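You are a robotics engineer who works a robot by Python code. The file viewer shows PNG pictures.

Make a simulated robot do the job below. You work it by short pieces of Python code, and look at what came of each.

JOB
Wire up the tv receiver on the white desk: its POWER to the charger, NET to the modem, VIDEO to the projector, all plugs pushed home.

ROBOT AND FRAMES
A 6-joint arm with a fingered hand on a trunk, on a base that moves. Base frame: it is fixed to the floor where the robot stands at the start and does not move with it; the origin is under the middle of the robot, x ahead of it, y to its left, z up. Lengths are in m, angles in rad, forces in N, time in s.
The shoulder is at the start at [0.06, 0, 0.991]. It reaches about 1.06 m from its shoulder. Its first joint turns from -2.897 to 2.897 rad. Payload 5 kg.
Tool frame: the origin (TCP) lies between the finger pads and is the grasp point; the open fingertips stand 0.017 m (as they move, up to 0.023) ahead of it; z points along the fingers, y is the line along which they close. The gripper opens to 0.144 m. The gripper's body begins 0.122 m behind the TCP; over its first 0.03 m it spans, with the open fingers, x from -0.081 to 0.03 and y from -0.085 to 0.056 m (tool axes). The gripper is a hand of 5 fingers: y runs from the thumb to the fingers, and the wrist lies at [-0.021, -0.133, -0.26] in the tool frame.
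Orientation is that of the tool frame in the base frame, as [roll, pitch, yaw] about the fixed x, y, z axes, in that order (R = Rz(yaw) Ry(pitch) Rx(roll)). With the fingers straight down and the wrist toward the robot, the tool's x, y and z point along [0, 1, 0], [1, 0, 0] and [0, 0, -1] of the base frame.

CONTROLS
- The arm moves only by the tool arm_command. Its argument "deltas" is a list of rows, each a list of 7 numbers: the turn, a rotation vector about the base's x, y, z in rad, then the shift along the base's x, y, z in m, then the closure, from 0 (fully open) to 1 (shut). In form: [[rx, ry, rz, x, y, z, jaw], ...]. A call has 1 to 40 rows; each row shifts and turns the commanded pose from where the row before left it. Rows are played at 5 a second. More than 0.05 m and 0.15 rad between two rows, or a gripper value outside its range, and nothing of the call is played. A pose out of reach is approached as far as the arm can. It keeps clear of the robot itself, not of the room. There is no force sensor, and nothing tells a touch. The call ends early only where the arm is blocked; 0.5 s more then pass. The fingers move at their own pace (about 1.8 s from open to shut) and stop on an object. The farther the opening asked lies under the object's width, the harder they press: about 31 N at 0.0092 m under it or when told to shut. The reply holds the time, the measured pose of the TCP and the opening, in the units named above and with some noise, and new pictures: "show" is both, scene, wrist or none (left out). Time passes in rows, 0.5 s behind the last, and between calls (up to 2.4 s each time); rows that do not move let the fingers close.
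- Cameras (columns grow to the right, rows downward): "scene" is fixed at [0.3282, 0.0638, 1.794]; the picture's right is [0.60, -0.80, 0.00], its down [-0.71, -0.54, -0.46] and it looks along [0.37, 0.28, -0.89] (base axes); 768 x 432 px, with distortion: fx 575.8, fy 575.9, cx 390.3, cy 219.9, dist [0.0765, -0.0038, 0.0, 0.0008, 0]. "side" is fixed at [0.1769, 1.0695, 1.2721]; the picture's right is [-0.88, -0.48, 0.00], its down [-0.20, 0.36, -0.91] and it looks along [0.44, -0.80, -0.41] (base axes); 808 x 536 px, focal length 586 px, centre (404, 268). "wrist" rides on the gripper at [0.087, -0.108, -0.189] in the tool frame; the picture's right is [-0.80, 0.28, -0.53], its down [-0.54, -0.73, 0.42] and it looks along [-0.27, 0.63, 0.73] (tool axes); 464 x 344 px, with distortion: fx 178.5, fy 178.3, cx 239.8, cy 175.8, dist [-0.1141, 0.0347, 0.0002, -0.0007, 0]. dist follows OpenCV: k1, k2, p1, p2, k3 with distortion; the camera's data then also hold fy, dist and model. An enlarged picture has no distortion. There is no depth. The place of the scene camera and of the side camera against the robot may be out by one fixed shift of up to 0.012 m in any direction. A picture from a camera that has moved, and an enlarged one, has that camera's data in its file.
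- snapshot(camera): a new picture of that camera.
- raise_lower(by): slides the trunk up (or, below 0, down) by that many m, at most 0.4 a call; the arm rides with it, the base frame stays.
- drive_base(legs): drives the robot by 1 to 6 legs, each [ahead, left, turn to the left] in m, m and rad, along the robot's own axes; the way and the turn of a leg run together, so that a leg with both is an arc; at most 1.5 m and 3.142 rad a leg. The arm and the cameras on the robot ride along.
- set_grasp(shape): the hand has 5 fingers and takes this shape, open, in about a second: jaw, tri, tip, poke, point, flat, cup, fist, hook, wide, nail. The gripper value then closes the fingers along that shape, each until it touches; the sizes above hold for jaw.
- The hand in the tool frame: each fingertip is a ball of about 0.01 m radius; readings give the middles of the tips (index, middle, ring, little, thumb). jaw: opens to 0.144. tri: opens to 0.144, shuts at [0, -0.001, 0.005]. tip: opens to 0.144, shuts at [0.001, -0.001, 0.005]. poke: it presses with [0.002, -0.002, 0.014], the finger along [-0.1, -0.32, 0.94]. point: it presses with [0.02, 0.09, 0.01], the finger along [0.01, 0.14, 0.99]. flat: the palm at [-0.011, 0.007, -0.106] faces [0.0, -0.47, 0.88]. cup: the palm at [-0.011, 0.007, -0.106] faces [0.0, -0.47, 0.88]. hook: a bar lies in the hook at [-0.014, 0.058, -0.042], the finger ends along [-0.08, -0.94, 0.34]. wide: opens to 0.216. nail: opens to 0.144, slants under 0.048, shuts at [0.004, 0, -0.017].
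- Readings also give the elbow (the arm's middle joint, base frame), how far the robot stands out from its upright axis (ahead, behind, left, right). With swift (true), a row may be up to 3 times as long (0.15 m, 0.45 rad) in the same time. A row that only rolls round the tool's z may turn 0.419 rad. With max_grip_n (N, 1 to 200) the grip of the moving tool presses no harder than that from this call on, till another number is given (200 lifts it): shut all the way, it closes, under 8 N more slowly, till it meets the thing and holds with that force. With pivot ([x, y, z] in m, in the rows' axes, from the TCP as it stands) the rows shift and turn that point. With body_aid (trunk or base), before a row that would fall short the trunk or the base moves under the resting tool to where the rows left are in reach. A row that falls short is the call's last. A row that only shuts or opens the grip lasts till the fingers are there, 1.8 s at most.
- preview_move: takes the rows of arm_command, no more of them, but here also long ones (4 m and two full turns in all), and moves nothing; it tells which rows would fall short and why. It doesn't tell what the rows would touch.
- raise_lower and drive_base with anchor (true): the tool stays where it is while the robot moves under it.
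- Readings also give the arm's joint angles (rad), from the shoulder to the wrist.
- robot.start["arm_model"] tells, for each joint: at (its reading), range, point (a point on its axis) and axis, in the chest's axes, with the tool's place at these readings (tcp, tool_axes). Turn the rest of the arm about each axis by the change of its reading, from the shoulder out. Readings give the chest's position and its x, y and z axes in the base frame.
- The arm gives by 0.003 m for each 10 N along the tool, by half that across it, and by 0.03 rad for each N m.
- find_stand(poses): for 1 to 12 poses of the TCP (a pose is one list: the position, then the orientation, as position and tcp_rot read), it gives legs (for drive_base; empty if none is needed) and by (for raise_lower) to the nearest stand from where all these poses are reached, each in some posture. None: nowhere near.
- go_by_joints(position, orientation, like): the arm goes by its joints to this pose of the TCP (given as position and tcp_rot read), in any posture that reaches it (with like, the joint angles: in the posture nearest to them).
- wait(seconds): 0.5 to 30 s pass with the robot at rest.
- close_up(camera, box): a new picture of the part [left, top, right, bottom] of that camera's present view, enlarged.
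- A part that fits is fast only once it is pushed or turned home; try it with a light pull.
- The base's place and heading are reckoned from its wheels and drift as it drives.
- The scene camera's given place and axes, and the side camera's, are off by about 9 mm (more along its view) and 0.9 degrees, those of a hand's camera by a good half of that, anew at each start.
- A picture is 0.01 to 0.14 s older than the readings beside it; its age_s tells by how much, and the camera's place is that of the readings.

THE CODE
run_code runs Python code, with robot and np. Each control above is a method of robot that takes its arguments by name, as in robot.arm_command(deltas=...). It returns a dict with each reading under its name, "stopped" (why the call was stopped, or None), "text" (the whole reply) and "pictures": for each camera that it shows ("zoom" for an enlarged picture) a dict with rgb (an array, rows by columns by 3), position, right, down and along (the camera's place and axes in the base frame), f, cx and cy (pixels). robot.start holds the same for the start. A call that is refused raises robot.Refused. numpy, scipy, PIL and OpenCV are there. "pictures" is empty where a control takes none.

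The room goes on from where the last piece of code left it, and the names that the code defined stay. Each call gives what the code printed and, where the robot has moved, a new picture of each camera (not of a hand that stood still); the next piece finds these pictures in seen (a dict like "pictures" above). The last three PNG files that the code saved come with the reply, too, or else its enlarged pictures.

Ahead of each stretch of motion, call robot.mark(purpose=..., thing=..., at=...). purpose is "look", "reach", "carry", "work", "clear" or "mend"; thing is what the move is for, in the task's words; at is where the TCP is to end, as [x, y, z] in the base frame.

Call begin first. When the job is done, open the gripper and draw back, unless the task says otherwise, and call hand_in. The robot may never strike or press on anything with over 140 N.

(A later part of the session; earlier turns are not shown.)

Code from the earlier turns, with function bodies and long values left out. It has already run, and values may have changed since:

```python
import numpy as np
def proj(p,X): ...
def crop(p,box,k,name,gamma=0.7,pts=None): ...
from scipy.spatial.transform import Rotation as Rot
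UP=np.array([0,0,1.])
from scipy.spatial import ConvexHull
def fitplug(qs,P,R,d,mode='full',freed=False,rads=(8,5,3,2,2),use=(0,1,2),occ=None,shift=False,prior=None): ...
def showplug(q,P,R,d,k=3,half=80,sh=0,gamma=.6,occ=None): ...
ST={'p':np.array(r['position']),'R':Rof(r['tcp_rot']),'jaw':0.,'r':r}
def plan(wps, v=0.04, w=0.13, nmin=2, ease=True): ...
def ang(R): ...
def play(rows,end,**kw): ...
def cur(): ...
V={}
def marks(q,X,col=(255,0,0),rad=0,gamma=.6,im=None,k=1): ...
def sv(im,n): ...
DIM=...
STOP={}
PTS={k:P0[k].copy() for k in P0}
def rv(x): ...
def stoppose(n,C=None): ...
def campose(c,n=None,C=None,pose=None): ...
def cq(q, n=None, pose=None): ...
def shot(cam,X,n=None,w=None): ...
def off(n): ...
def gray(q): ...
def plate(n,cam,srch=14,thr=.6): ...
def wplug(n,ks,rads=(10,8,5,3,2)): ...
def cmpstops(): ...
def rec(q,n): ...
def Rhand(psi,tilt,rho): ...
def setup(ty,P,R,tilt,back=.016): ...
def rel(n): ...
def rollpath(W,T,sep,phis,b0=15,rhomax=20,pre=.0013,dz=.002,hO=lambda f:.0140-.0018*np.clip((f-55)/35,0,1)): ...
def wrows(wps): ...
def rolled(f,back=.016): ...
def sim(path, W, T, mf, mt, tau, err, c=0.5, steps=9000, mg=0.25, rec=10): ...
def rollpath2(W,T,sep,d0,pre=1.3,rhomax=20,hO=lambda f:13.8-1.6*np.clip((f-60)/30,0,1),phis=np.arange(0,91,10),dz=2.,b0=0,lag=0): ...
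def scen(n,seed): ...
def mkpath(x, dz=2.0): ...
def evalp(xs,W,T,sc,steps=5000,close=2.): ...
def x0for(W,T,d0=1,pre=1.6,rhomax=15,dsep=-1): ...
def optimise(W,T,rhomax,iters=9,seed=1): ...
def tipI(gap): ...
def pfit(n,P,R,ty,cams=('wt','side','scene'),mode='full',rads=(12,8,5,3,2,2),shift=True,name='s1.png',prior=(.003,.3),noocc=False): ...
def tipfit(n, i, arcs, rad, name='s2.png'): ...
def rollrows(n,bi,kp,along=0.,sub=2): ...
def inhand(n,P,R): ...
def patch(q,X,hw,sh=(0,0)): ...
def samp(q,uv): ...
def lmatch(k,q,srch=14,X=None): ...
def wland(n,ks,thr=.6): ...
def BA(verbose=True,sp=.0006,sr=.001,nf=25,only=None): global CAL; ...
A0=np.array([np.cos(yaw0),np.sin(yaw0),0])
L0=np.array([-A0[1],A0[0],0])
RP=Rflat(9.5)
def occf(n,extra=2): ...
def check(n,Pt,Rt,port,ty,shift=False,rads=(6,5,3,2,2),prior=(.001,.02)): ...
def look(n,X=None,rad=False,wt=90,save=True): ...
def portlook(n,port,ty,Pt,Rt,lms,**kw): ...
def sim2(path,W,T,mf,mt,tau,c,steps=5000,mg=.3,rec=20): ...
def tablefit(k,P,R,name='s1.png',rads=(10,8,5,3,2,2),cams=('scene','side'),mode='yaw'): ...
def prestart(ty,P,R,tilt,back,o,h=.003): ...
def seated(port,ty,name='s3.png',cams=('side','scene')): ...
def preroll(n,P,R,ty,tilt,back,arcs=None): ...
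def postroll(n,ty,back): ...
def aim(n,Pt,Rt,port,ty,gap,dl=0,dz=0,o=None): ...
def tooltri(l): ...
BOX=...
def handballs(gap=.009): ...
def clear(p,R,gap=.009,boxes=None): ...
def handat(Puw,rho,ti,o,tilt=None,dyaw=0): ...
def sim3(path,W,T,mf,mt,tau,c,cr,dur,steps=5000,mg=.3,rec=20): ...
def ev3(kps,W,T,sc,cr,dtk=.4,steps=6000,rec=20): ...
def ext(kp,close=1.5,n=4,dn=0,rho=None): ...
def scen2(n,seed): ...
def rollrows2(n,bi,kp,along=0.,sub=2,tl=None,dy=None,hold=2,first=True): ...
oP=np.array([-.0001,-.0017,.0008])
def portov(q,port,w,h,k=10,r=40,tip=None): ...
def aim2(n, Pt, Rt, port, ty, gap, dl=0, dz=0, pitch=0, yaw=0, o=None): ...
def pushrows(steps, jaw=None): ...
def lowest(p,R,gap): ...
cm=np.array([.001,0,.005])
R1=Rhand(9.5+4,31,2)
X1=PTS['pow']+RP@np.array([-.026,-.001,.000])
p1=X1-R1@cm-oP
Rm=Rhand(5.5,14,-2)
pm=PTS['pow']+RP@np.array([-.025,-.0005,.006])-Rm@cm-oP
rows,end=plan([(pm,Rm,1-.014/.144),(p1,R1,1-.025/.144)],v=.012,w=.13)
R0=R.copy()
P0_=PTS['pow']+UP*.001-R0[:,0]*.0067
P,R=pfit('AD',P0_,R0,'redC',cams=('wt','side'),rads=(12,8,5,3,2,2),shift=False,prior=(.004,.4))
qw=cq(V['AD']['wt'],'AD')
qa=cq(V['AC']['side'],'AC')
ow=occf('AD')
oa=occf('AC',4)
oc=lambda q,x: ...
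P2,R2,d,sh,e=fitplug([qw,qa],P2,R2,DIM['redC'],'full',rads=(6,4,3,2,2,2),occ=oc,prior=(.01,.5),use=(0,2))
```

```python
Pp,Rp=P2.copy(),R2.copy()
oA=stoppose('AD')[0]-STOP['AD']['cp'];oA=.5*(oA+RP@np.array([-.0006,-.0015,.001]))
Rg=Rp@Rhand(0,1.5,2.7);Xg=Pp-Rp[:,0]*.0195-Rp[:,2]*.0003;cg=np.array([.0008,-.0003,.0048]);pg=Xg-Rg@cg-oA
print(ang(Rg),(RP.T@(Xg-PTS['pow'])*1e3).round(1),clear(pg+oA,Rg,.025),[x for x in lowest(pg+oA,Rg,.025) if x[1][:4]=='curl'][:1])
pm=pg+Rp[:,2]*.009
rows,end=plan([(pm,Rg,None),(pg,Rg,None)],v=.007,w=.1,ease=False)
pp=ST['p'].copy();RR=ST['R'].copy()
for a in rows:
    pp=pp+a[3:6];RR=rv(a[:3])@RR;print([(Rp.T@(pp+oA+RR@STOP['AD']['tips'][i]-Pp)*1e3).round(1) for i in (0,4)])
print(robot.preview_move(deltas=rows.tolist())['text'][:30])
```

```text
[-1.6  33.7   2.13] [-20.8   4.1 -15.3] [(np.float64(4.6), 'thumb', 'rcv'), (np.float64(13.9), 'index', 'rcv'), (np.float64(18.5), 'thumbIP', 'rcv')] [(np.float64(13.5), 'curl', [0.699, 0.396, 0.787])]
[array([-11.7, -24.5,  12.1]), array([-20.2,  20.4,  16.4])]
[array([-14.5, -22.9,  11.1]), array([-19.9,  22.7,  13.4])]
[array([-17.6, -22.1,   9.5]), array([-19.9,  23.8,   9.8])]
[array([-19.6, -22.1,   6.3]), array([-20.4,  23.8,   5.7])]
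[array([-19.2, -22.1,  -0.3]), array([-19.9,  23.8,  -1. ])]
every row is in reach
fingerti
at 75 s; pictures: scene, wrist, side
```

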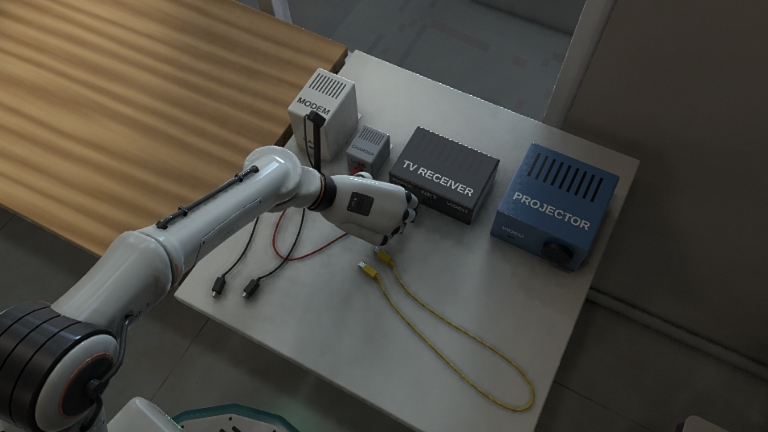

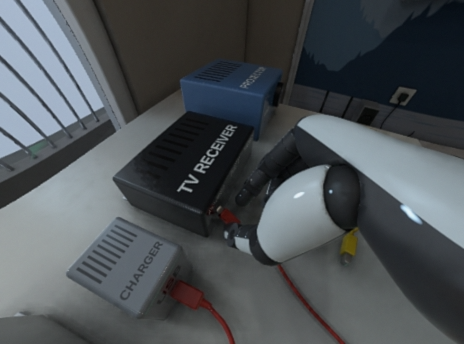

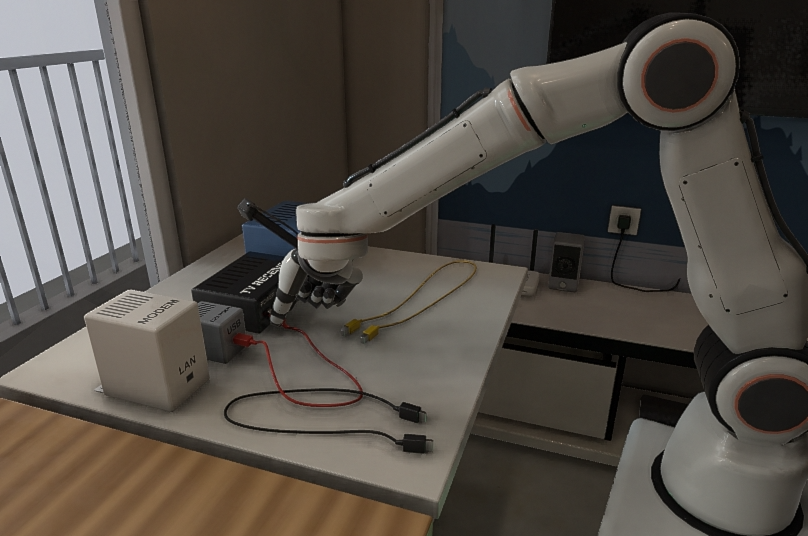

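```python
rows,end=plan([(pm,Rg,None),(pg,Rg,None)],v=.007,w=.1,ease=False)
last=rows[-1].copy();rows=np.vstack([rows[:-1],np.r_[last[:6]*.65,last[6]],np.r_[last[:6]*.35,last[6]],np.r_[np.zeros(6),1.]]);end=(end[0],end[1],1.)
robot.mark(purpose='reach',thing='small red plug, pinch across its middle',at=[float(x) for x in pg])
play(rows,end,max_grip_n=7)
D=look('AE',X=PTS['pow']-A0*.018-UP*.012,save=False)
wland('AE',['t_tv','t_rec','t_ver','t_pro','t_tor'],.6);plate('AE','scene');BA(False,nf=10)
print('true-cmd',(RP.T@(stoppose('AE')[0]-STOP['AE']['cp'])*1e3).round(1))
P,R=pfit('AE',Pp,Rp,'redC',cams=('wt','side'),rads=(6,4,3,2,2),shift=False,prior=(.001,.05))
print((RP.T@(P+R[:,0]*.0067-PTS['pow'])*1e3).round(1),ang(RP.T@R));Pt,Rt=inhand('AE',P,R)
sv(crop(cq(D['side']),[250,130,560,400],4,None,.5),'s2.png');sv(marks(D['wt'],PTS['pow'],k=2),'s3.png')
```

```text
t 77.5 rows 7 pos [0.7807, 0.4098, 0.7813] err mm [-1.  -1.6  1.5] rot err deg [-0.19  0.13 -0.01] open 0.0099 
 tips [0.0022, 0.0143, 0.0056] [0.0001, -0.015, 0.0038] q [-0.323, 0.463, 0.0, 1.707, -1.384, 1.216, 2.407]
stop AE cmd [0.7817 0.4114 0.7798] read-cmd [-1.  -1.6  1.5] cam-cmd [-1.3 -2.9  1.9] rot read [-0.19  0.13 -0.01] cam [-0.01  0.2   0.02]
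AE t_tv 0.93 [0.9 1.8]
AE t_rec 0.97 [0.7 1.9]
AE t_ver 0.98 [0.7 1.9]
AE t_pro 0.94 [0.5 1.7]
AE t_tor 0.85 [0.5 1.8]
plate AE scene [ 1.14 -0.27] 0.95
true-cmd [-1.3 -1.8  1.4]
front [0.7998 0.4102 0.7902] yaw/pitch/roll [ 3.72 35.   -1.4 ] mid height 0.0214 e 0.25 shifts [[0.0, 0.0], [0.0, 0.0]]
[-0.5  1.4  1.3] [-5.78 35.   -1.4 ]
in hand: front [20.8 -1.5  3.1] angles [4.24 1.79 3.79] tips in plug frame [array([-19.8, -14.5,  -1. ]), array([-19.6,  14.9,  -1.1])]
at 77 s; pictures: scene, wrist, side, s1.png, s2.png, s3.png
```

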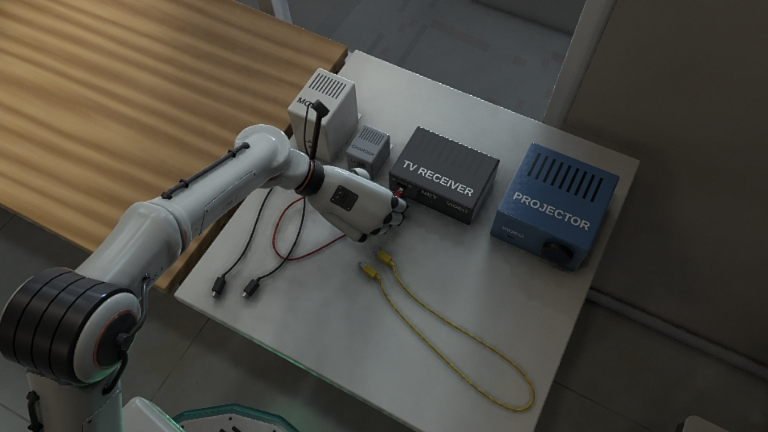

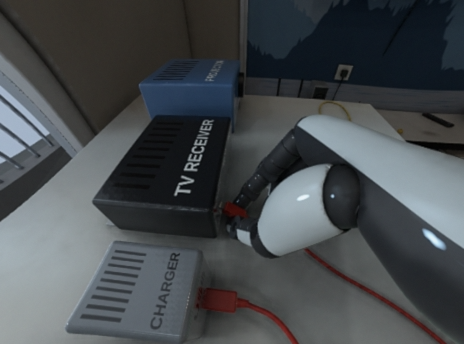

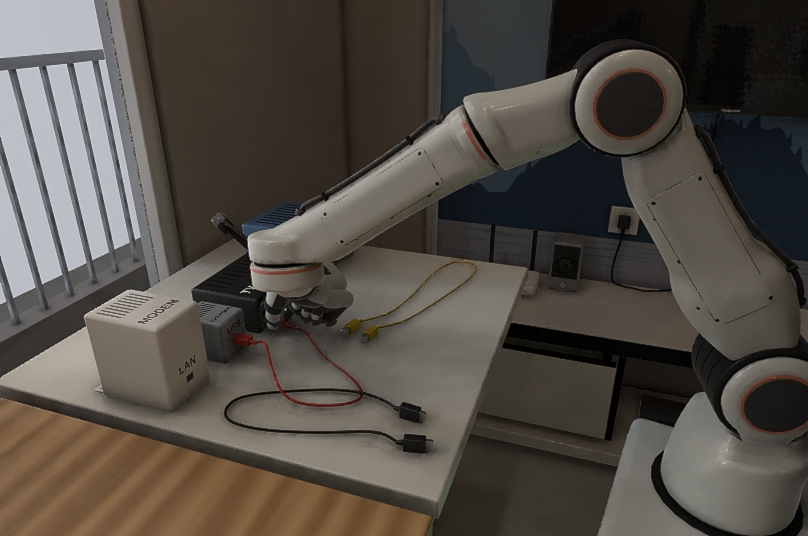

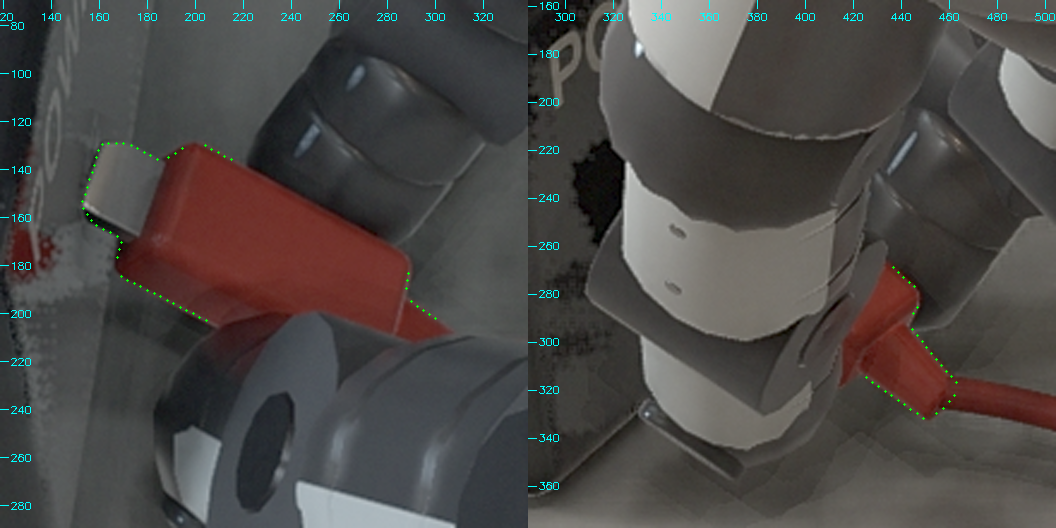

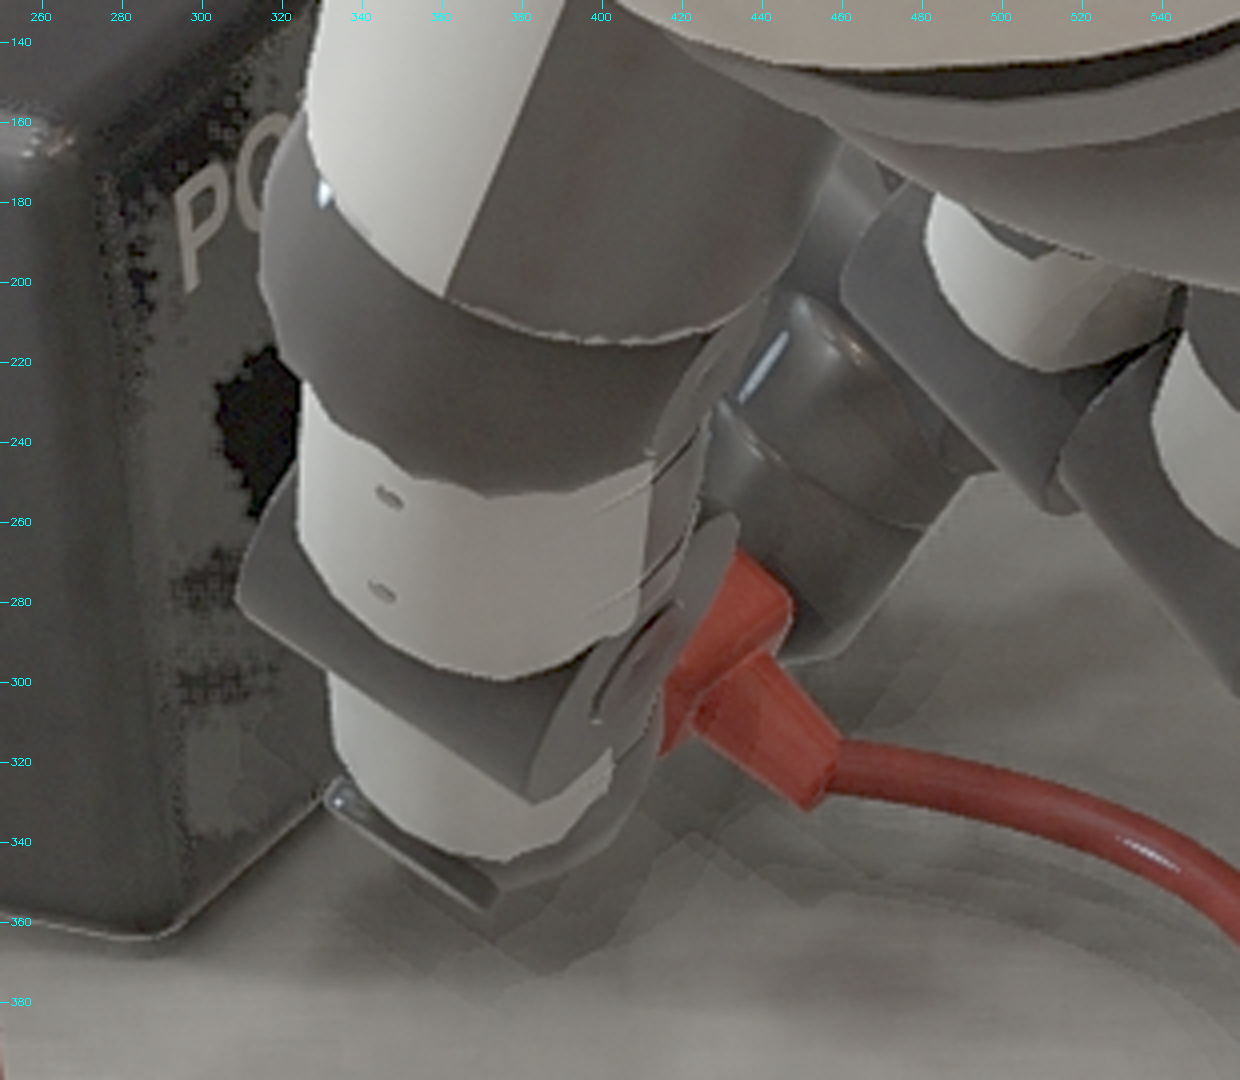

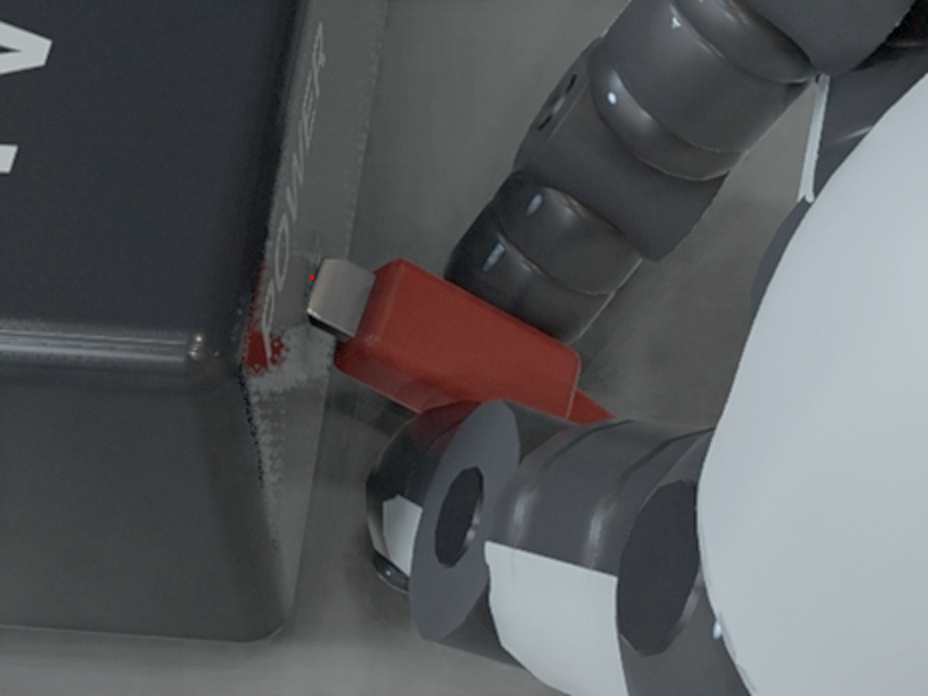

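```python
def hocc(n,extra=1.5):
    # occlusion by the whole rough hand model
    p,R=stoppose(n);t=STOP[n]['tips'];g=(t[0][1]-t[4][1])-.020;B=[(p+R@c,r_) for nm,c,r_ in handballs(g) if nm not in('camera',)];o0=occf(n)
    C=np.array([b[0] for b in B]);rr=np.array([b[1] for b in B]);cache={}
    def oc(q,x):
        if q['cam']!='scene': return o0(q,x)
        k=(id(q['rgb']),q['cx'],q['cy'])
        if k not in cache: cache[k]=(proj(q,C),rr*q['f']/((C-q['position'])@q['along'])+extra)
        uv,r2=cache[k];return (np.linalg.norm(uv-x,axis=1)<r2).any()
    return oc
qs=[cq(V['AE'][c],'AE') for c in ('wt','side','scene')];oc=hocc('AE')
P,R,d,sh,e=fitplug(qs,P,R,DIM['redC'],'full',rads=(5,3,2,2),occ=oc,prior=(.002,.1))
sv(np.hstack([showplug(q,P,R,DIM['redC'],4,75,occ=oc) for q in qs]),'s1.png')
print((RP.T@(P+R[:,0]*.0067-PTS['pow'])*1e3).round(1),ang(RP.T@R),e);Pt,Rt=inhand('AE',P,R)
```

```text
[-0.3  1.1  0.8] [-5.86 34.64 -3.7 ] 0.3086488677967033
in hand: front [20.7 -1.2  3.6] angles [4.21 1.42 0.95] tips in plug frame [array([-19.7, -14.2,  -1.3]), array([-19.6,  15.2,   0. ])]
at 77 s; pictures: s1.png
```

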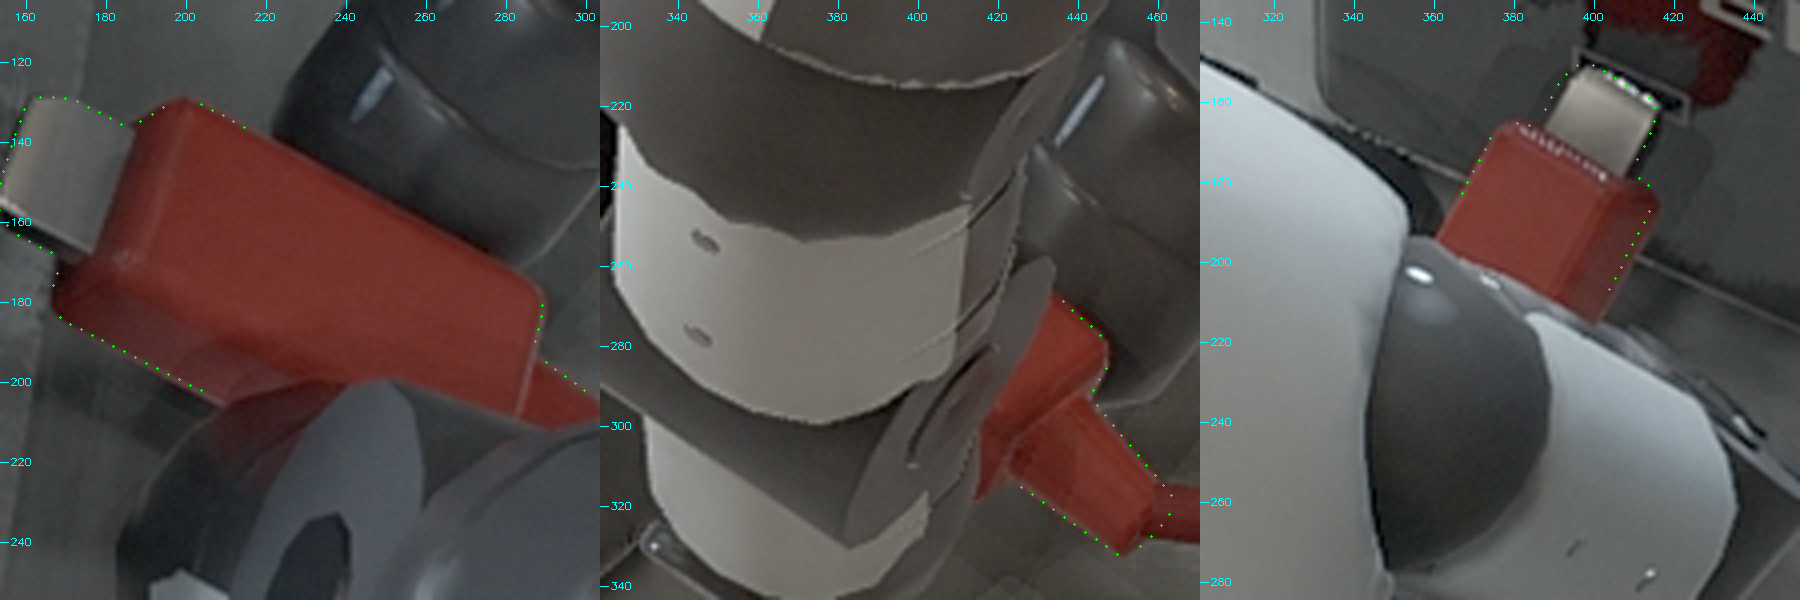

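```python
p,Rh=stoppose('AE');dR=Rh@STOP['AE']['cR'].T;oQ=RP@np.array([-.0009,-.0018,.001])
tipT=Pt+Rt[:,0]*.0067;Rend=rv(L0*np.radians(1.0))@RP@Rt.T;t0_=p+Rh@tipT;t1_=PTS['pow']-A0*.0015
wps=[];N=8;o0=p-STOP['AE']['cp']
for s in np.cumsum(np.r_[.5,np.ones(N-2),.5])/(N-1):
    Rs=rv(Rot.from_matrix(Rend@Rh.T).as_rotvec()*s)@Rh;ts=t0_+(t1_-t0_)*min(1,s*2.5)-A0*.0008*np.sin(np.pi*s)
    wps.append((ts-Rs@tipT-(o0*(1-s)+oQ*s),dR.T@Rs,1.))
rows,end=wrows(wps)
for p_,R_,_ in wps: print((RP.T@(p_-PTS['pow'])*1e3).round(1),ang(R_),clear(p_+oQ,R_,.009)[:2])
print(robot.preview_move(deltas=rows.tolist())['text'][:30])
robot.mark(purpose='carry',thing='small red plug, level before POWER',at=[float(x) for x in end[0]])
play(rows,end,max_grip_n=200)
Pt1,Rt1,P,R=portlook('AF','pow','redC',Pt,Rt,['t_tv','t_rec','t_ver','t_pro','t_tor'],rads=(8,6,4,3,2,2),prior=(.002,.08))
```

```text
[-24.6   5.8 -11.8] [-1.07 31.14  2.23] [(np.float64(8.1), 'thumb', 'rcv'), (np.float64(13.6), 'index', 'rcv')]
[-26.3   5.1  -9.7] [-0.07 26.01  2.35] [(np.float64(10.3), 'thumb', 'rcv'), (np.float64(15.4), 'index', 'rcv')]
[-27.7   4.4  -7.6] [ 0.9  20.88  2.37] [(np.float64(12.3), 'thumb', 'rcv'), (np.float64(16.5), 'thumbIP', 'rcv')]
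[-28.5   3.9  -5.2] [ 1.85 15.75  2.28] [(np.float64(13.7), 'thumb', 'rcv'), (np.float64(15.2), 'thumbIP', 'rcv')]
[-28.8   3.4  -2.7] [ 2.8  10.63  2.08] [(np.float64(13.3), 'thumbIP', 'rcv'), (np.float64(14.6), 'thumb', 'rcv')]
[-28.6   2.9  -0.2] [3.75 5.51 1.77] [(np.float64(11.1), 'thumbIP', 'rcv'), (np.float64(15.1), 'thumb', 'rcv')]
[-28.2   2.4   2.3] [4.73 0.4  1.36] [(np.float64(8.6), 'thumbIP', 'rcv'), (np.float64(13.6), 'index2', 'rcv')]
[-27.9   2.2   3.6] [ 5.24 -2.16  1.12] [(np.float64(7.3), 'thumbIP', 'rcv'), (np.float64(11.6), 'index2', 'rcv')]
every row is in reach
fingerti
t 79.6 rows 8 pos [0.7774, 0.4064, 0.7965] err mm [-0.8 -0.4  0.2] rot err deg [0.22 0.04 0.14] open 0.0079 
 tips [0.0024, 0.0132, 0.0063] [0.0004, -0.0138, 0.0022] q [-0.236, 0.721, 0.0, 1.101, -1.211, 1.796, 1.255]
stop AF cmd [0.7782 0.4068 0.7963] read-cmd [-0.8 -0.4  0.2] cam-cmd [-0.2 -2.9  1.8] rot read [0.22 0.04 0.14] cam [0.21 0.   0.07]
plate AF scene [0.69 1.07] 0.96
AF t_tv 0.89 [-2.   0.9]
AF t_rec 0.96 [-1.8  0.6]
AF t_ver 0.98 [-1.5  0.4]
AF t_pro 0.96 [-0.9  0.1]
AF t_tor 0.88 [-0.6  0.1]
true-cmd (in,left,up) [-0.8 -2.   1.3]
front [0.7983 0.4083 0.7933] yaw/pitch/roll [13.25 -1.73  4.42] mid height 0.0331 e 0.1 shifts [[0.0, 0.0], [0.0, 0.0]]
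in hand: front [21.  -1.7  3.4] angles [7.93 0.51 5.02] tips in plug frame [array([-20.5, -12.4,  -1.6]), array([-18.7,  14.8,   0.1])]
tip against port (in, left, up) mm [-1.04  0.67  0.47] body front [-7.68  0.24  0.67] angles [ 3.75 -1.73  4.42]
at 80 s; pictures: scene, wrist, side, s1.png, s2.png, s3.png
```

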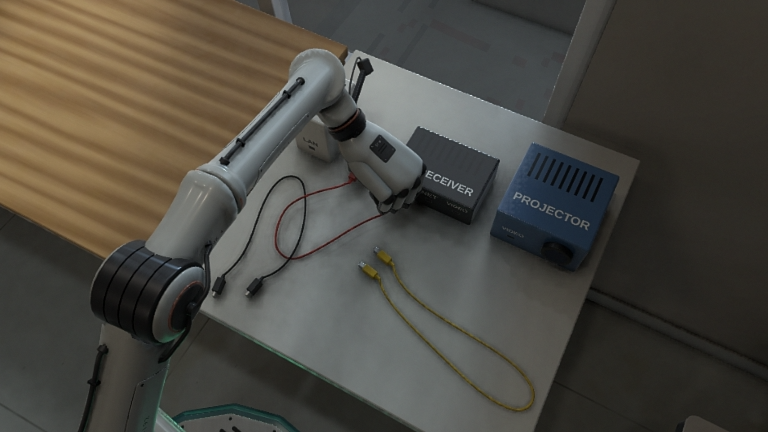

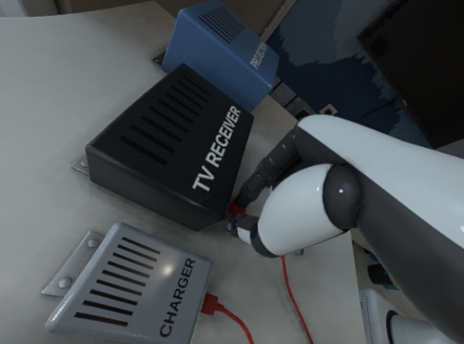

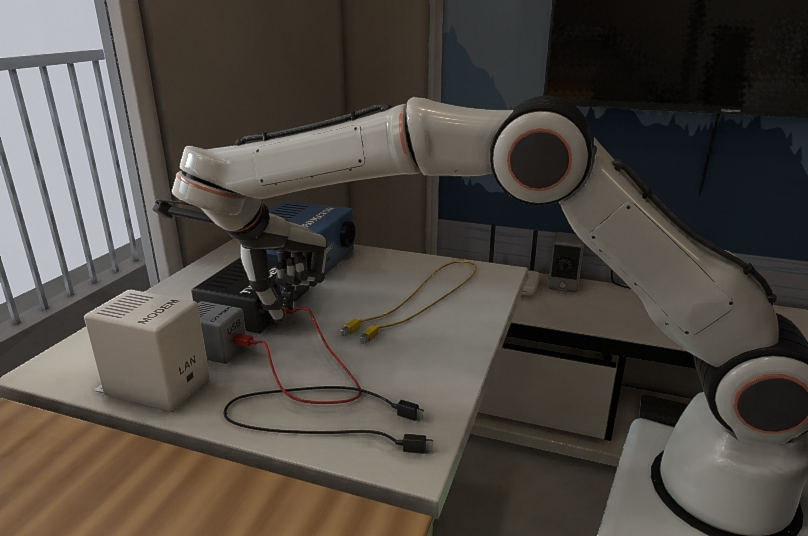

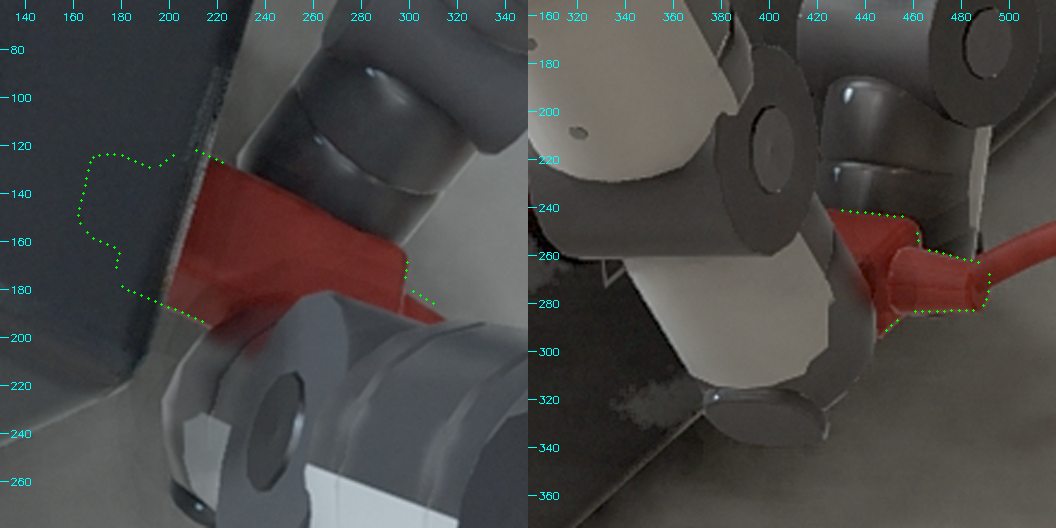

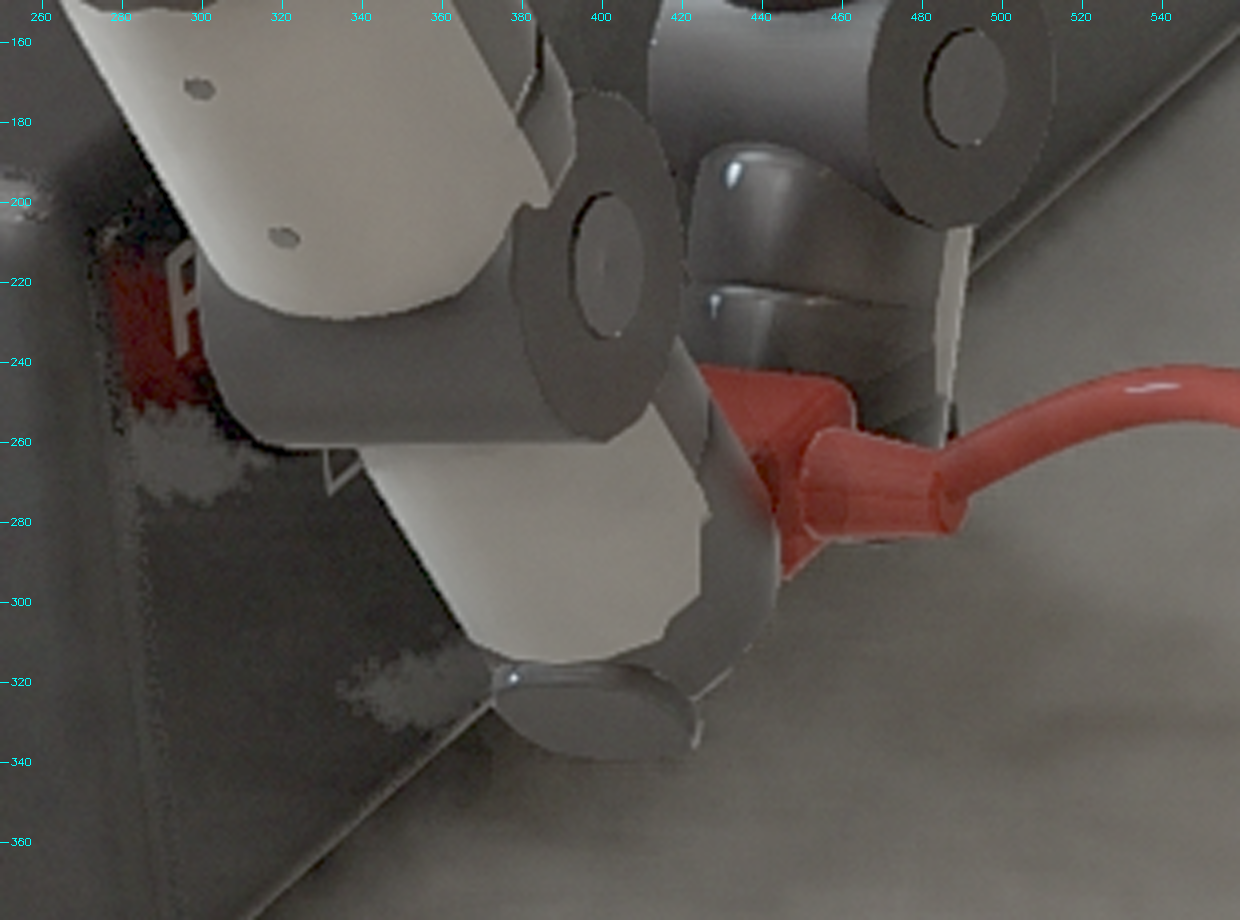

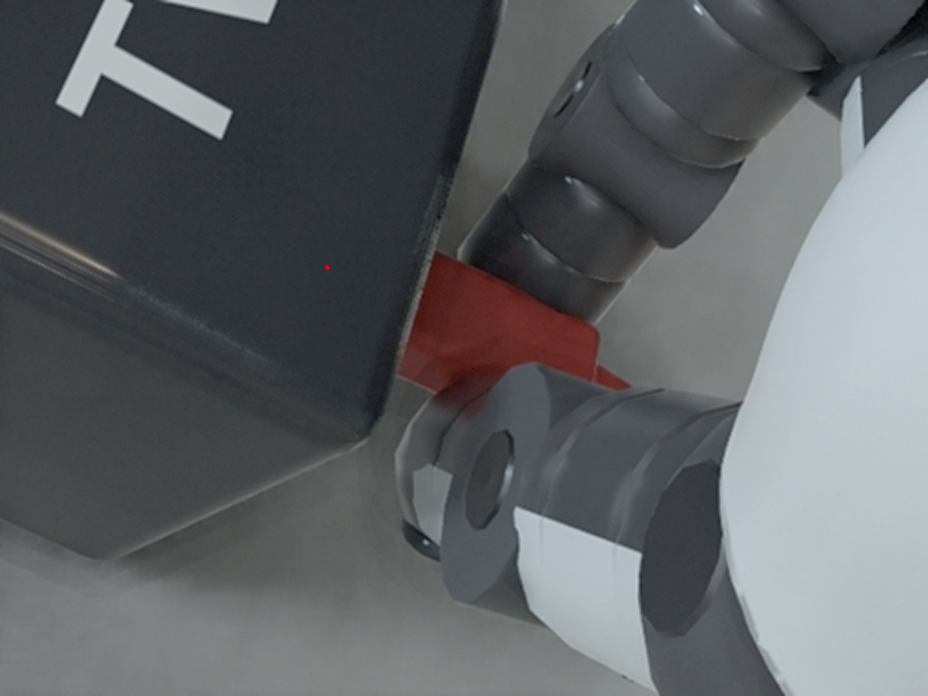

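```python
w_=[(*aim2('AF',Pt1,Rt1,'pow','redC',g_,dl=dl,dz=-.0001,pitch=0,yaw=y),None) for g_,y,dl in ((.001,0,0),(.0003,0,0),(-.0008,-.3,-.0001),(-.0019,-1,-.0004),(-.0028,-2,-.0008))]
rows,end=wrows(w_);print(rows.round(4),ang(end[1]),clear(end[0]+oQ,end[1]))
robot.mark(purpose='work',thing='small red plug into POWER',at=[float(x) for x in end[0]])
play(rows,end,max_grip_n=200)
Pt2,Rt2,P,R=portlook('AG','pow','redC',Pt1,Rt1,['t_tv','t_rec','t_ver','t_pro','t_tor'],rads=(8,6,4,3,2,2),prior=(.002,.08))
```

```text
[[-0.0697 -0.0449 -0.064  -0.0003  0.0014 -0.0015  1.    ]
 [ 0.      0.      0.      0.0007  0.0001  0.      1.    ]
 [-0.     -0.     -0.0052  0.0011  0.0002  0.      1.    ]
 [-0.     -0.     -0.0122  0.0011  0.0002  0.      1.    ]
 [-0.     -0.0001 -0.0175  0.0009  0.0002  0.      1.    ]] [-0.51  0.19  5.26] [(np.float64(1.4), 'thumbIP', 'rcv'), (np.float64(6.3), 'thumb2', 'rcv'), (np.float64(6.9), 'thumb', 'rcv')]
t 80.9 rows 5 pos [0.7809, 0.406, 0.7949] err mm [-0.7 -2.9  0.2] rot err deg [0.06 0.07 0.28] open 0.0079 
 tips [0.0024, 0.0132, 0.0063] [0.0004, -0.0138, 0.0022] q [-0.267, 0.771, 0.0, 1.047, -1.312, 1.901, 1.33]
stop AG cmd [0.7816 0.4089 0.7947] read-cmd [-0.7 -2.9  0.2] cam-cmd [-1.5 -2.8  1.4] rot read [0.06 0.07 0.28] cam [0.07 0.25 0.09]
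plate AG scene [0.14 0.06] 0.97
AG t_tv 0.9 [-2.2  2.1]
AG t_rec 0.96 [-1.9  2.5]
AG t_ver 0.98 [-1.5  2.3]
AG t_pro 0.95 [-1.2  2.3]
AG t_tor 0.85 [-0.7  2.1]
true-cmd (in,left,up) [-1.9 -1.7  1.2]
front [0.8008 0.4074 0.7922] yaw/pitch/roll [ 5.32 -0.76  1.4 ] mid height 0.0318 e 0.12 shifts [[0.0, 0.0], [0.0, 0.0]]
in hand: front [20.7 -1.   3.7] angles [ 5.75 -0.21  6.58] tips in plug frame [array([-19.6, -12.5,  -1.2]), array([-18.9,  14.8,  -0.3])]
tip against port (in, left, up) mm [ 1.29 -1.45 -0.46] body front [-5.35 -0.96 -0.37] angles [-4.18 -0.76  1.4 ]
at 81 s; pictures: scene, wrist, side, s1.png, s2.png, s3.png
```

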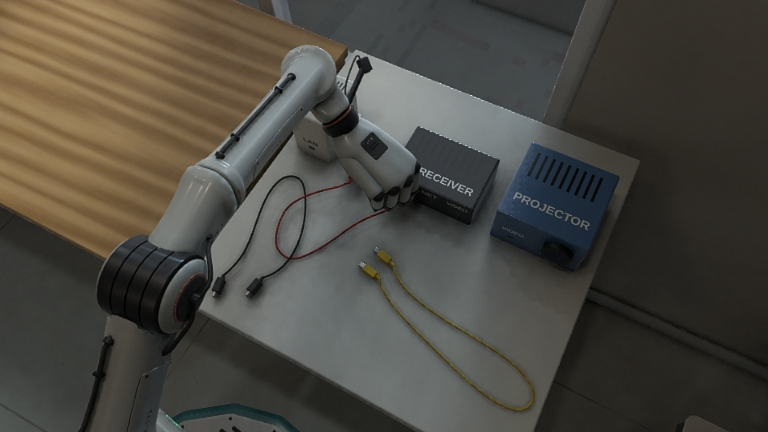

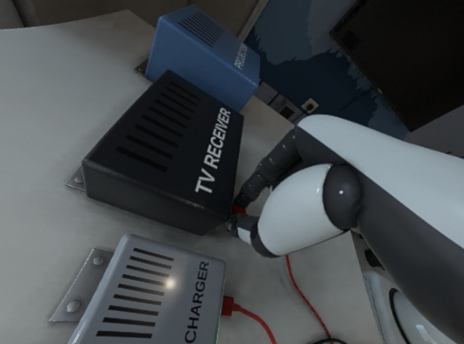

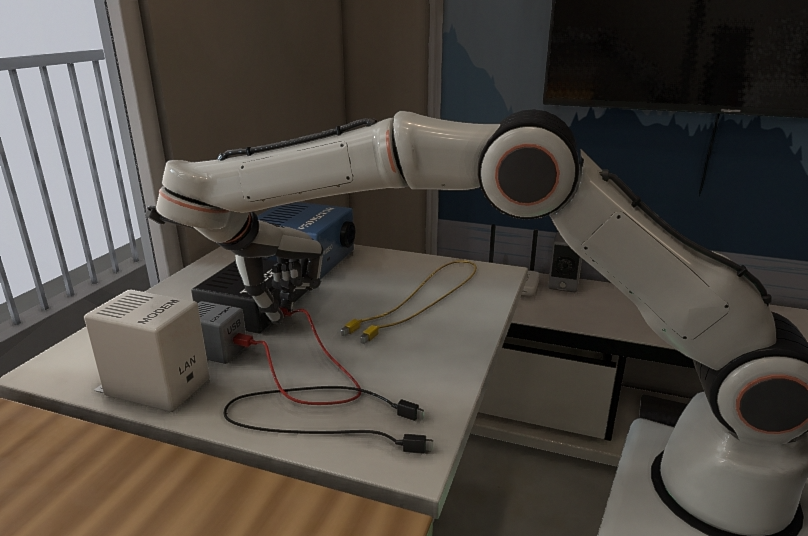

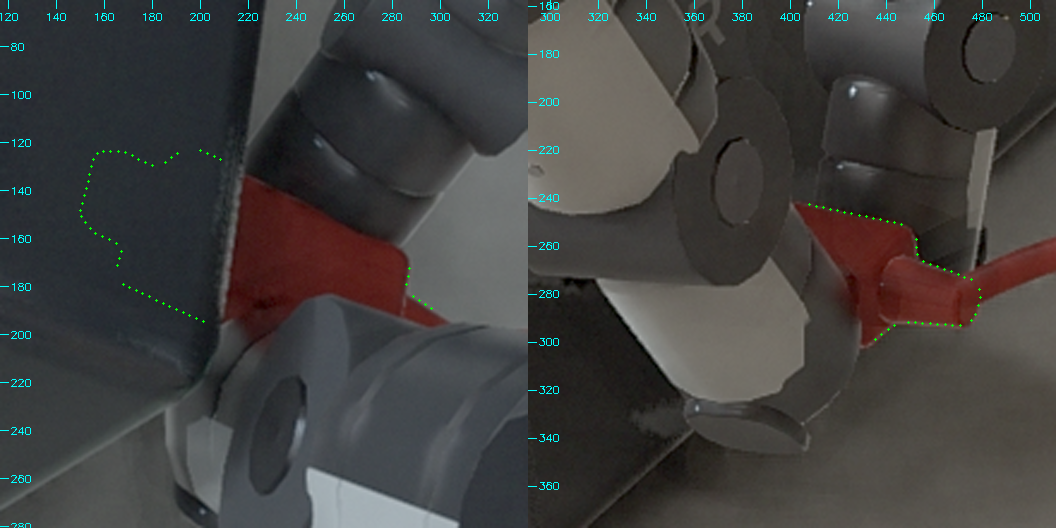

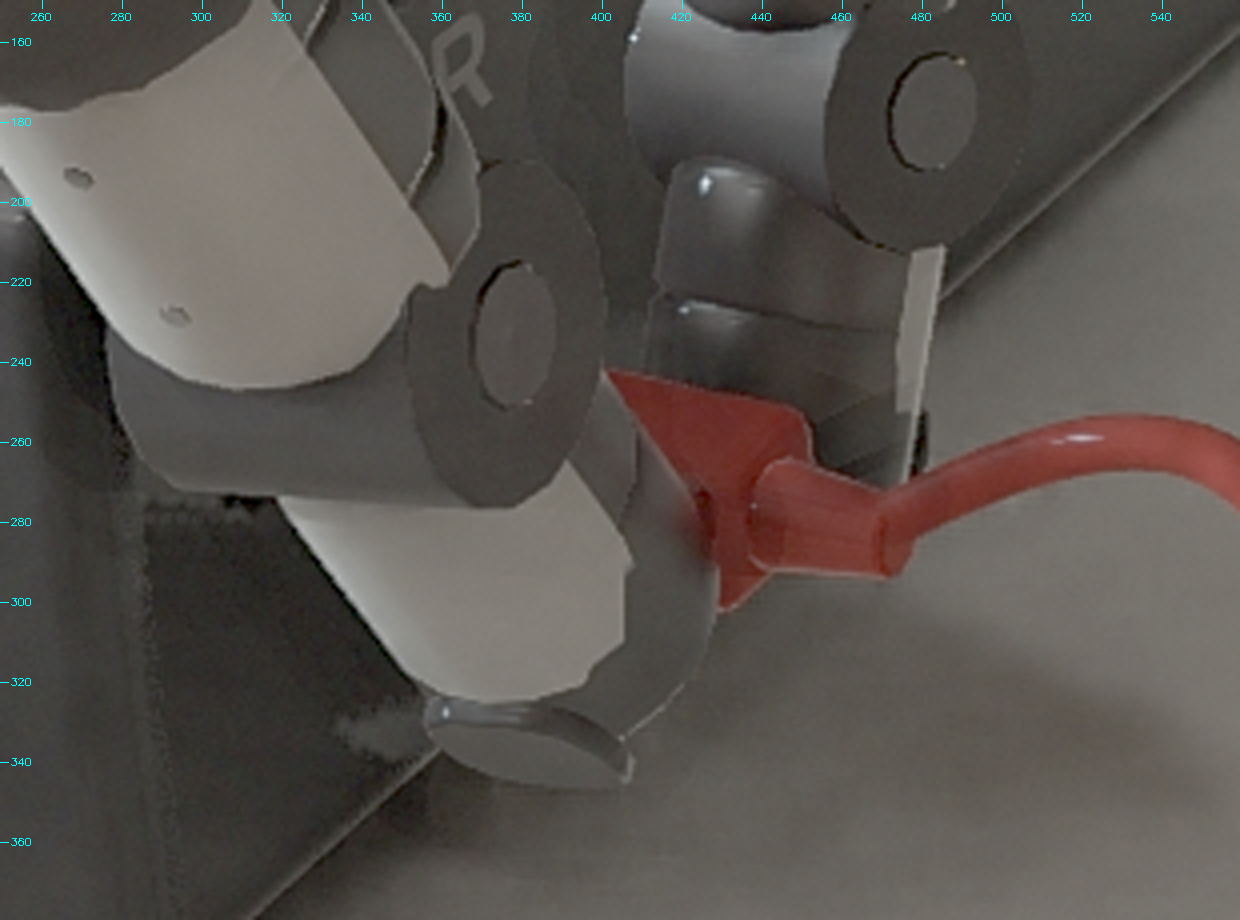

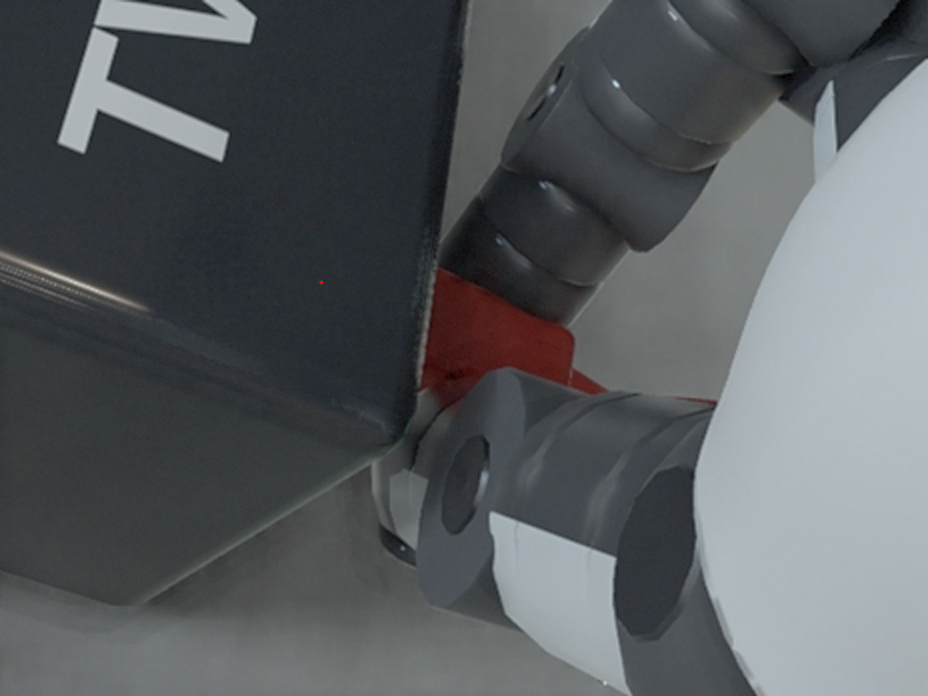

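```python
def pocc(n,port,extra=2,index=False):
    p,R=stoppose(n);t=STOP[n]['tips'];pts=[];rs=[];lo,hi=[np.array(b,float) for b in BOX[{'pow':'rcv','net':'rcv','vid':'rcv','lan':'mod','prj':'prj','usb':'chg'}[port]]]
    for i,sg,r0 in ((0,1,.0102),(4,-1,.0117))[0 if index else 1:]:
        for s in np.arange(0,.05,.004):
            pts.append(p+R@(t[i]+np.array([0,sg*.55*min(s,.03),-.82*s])));rs.append(r0+(.003 if s>.012 else 0))
    pts=np.array(pts);rs=np.array(rs);cache={};ho=hocc(n)
    corners=np.array([PTS['pow']+RP@np.array([a,b,c])*1e-3 for a in (lo[0],hi[0]) for b in (lo[1],hi[1]) for c in (hi[2]-3,hi[2])])
    def occ(q,x):
        if q['cam']=='scene': return ho(q,x)
        key=(id(q['rgb']),q['cx'],q['cy'])
        if key not in cache:
            dep=(pts-q['position'])@q['along'];cache[key]=(proj(q,pts),rs*q['f']/dep+extra,ConvexHull(proj(q,corners)).equations)
        uv,rr,eq=cache[key]
        return (np.linalg.norm(uv-x,axis=1)<rr).any() or (q['cam']=='wrist' and (eq[:,:2]@x+eq[:,2]).max()<4)
    return occ
def pcheck(n,port,ty,P,R,cams=('wt','side'),rads=(5,3,2,2),prior=(.002,.08),use=(0,1,2),index=False,name='s1.png'):
    qs=[cq(V[n][c],n) for c in cams];oc=pocc(n,port,index=index)
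    P,R,d,sh,e=fitplug(qs,P,R,DIM[ty],'full',rads=rads,occ=oc,prior=prior,use=use)
    sv(np.hstack([showplug(q,P,R,DIM[ty],3.2,90,occ=oc) for q in qs]),name);Pt,Rt=inhand(n,P,R)
    print('tip (in,left,up)',(RP.T@(P+R[:,0]*DIM[ty][3]-PTS[port])*1e3).round(2),'front',(RP.T@(P-PTS[port])*1e3).round(2),'angles',ang(RP.T@R),'e',round(e,2));return Pt,Rt,P,R
p,Rh=stoppose('AF');Pt1,Rt1,P1,R1=pcheck('AF','pow','redC',p+Rh@Pt1,Rh@Rt1,name='s2.png')
p,Rh=stoppose('AG');Pt2,Rt2,P,R=pcheck('AG','pow','redC',p+Rh@Pt1,Rh@Rt1)
```

```text
in hand: front [20.3 -1.2  3.5] angles [ 4.93 -0.81  6.73] tips in plug frame [array([-19. , -13.1,  -1.6]), array([-18.7,  14.3,  -0.7])]
tip (in,left,up) [-1.74 -0.16  0.35] front [-8.4  -0.25  0.7 ] angles [ 0.73 -3.02  6.01] e 0.23
in hand: front [20.7 -1.5  3.5] angles [ 6.29 -0.03  5.96] tips in plug frame [array([-19.8, -12.8,  -1.5]), array([-18.8,  14.5,  -0.2])]
tip (in,left,up) [ 1.32 -0.9  -0.29] front [-5.33 -0.47 -0.21] angles [-3.63 -0.63  0.78] e 0.24
at 81 s; pictures: s2.png, s1.png
```

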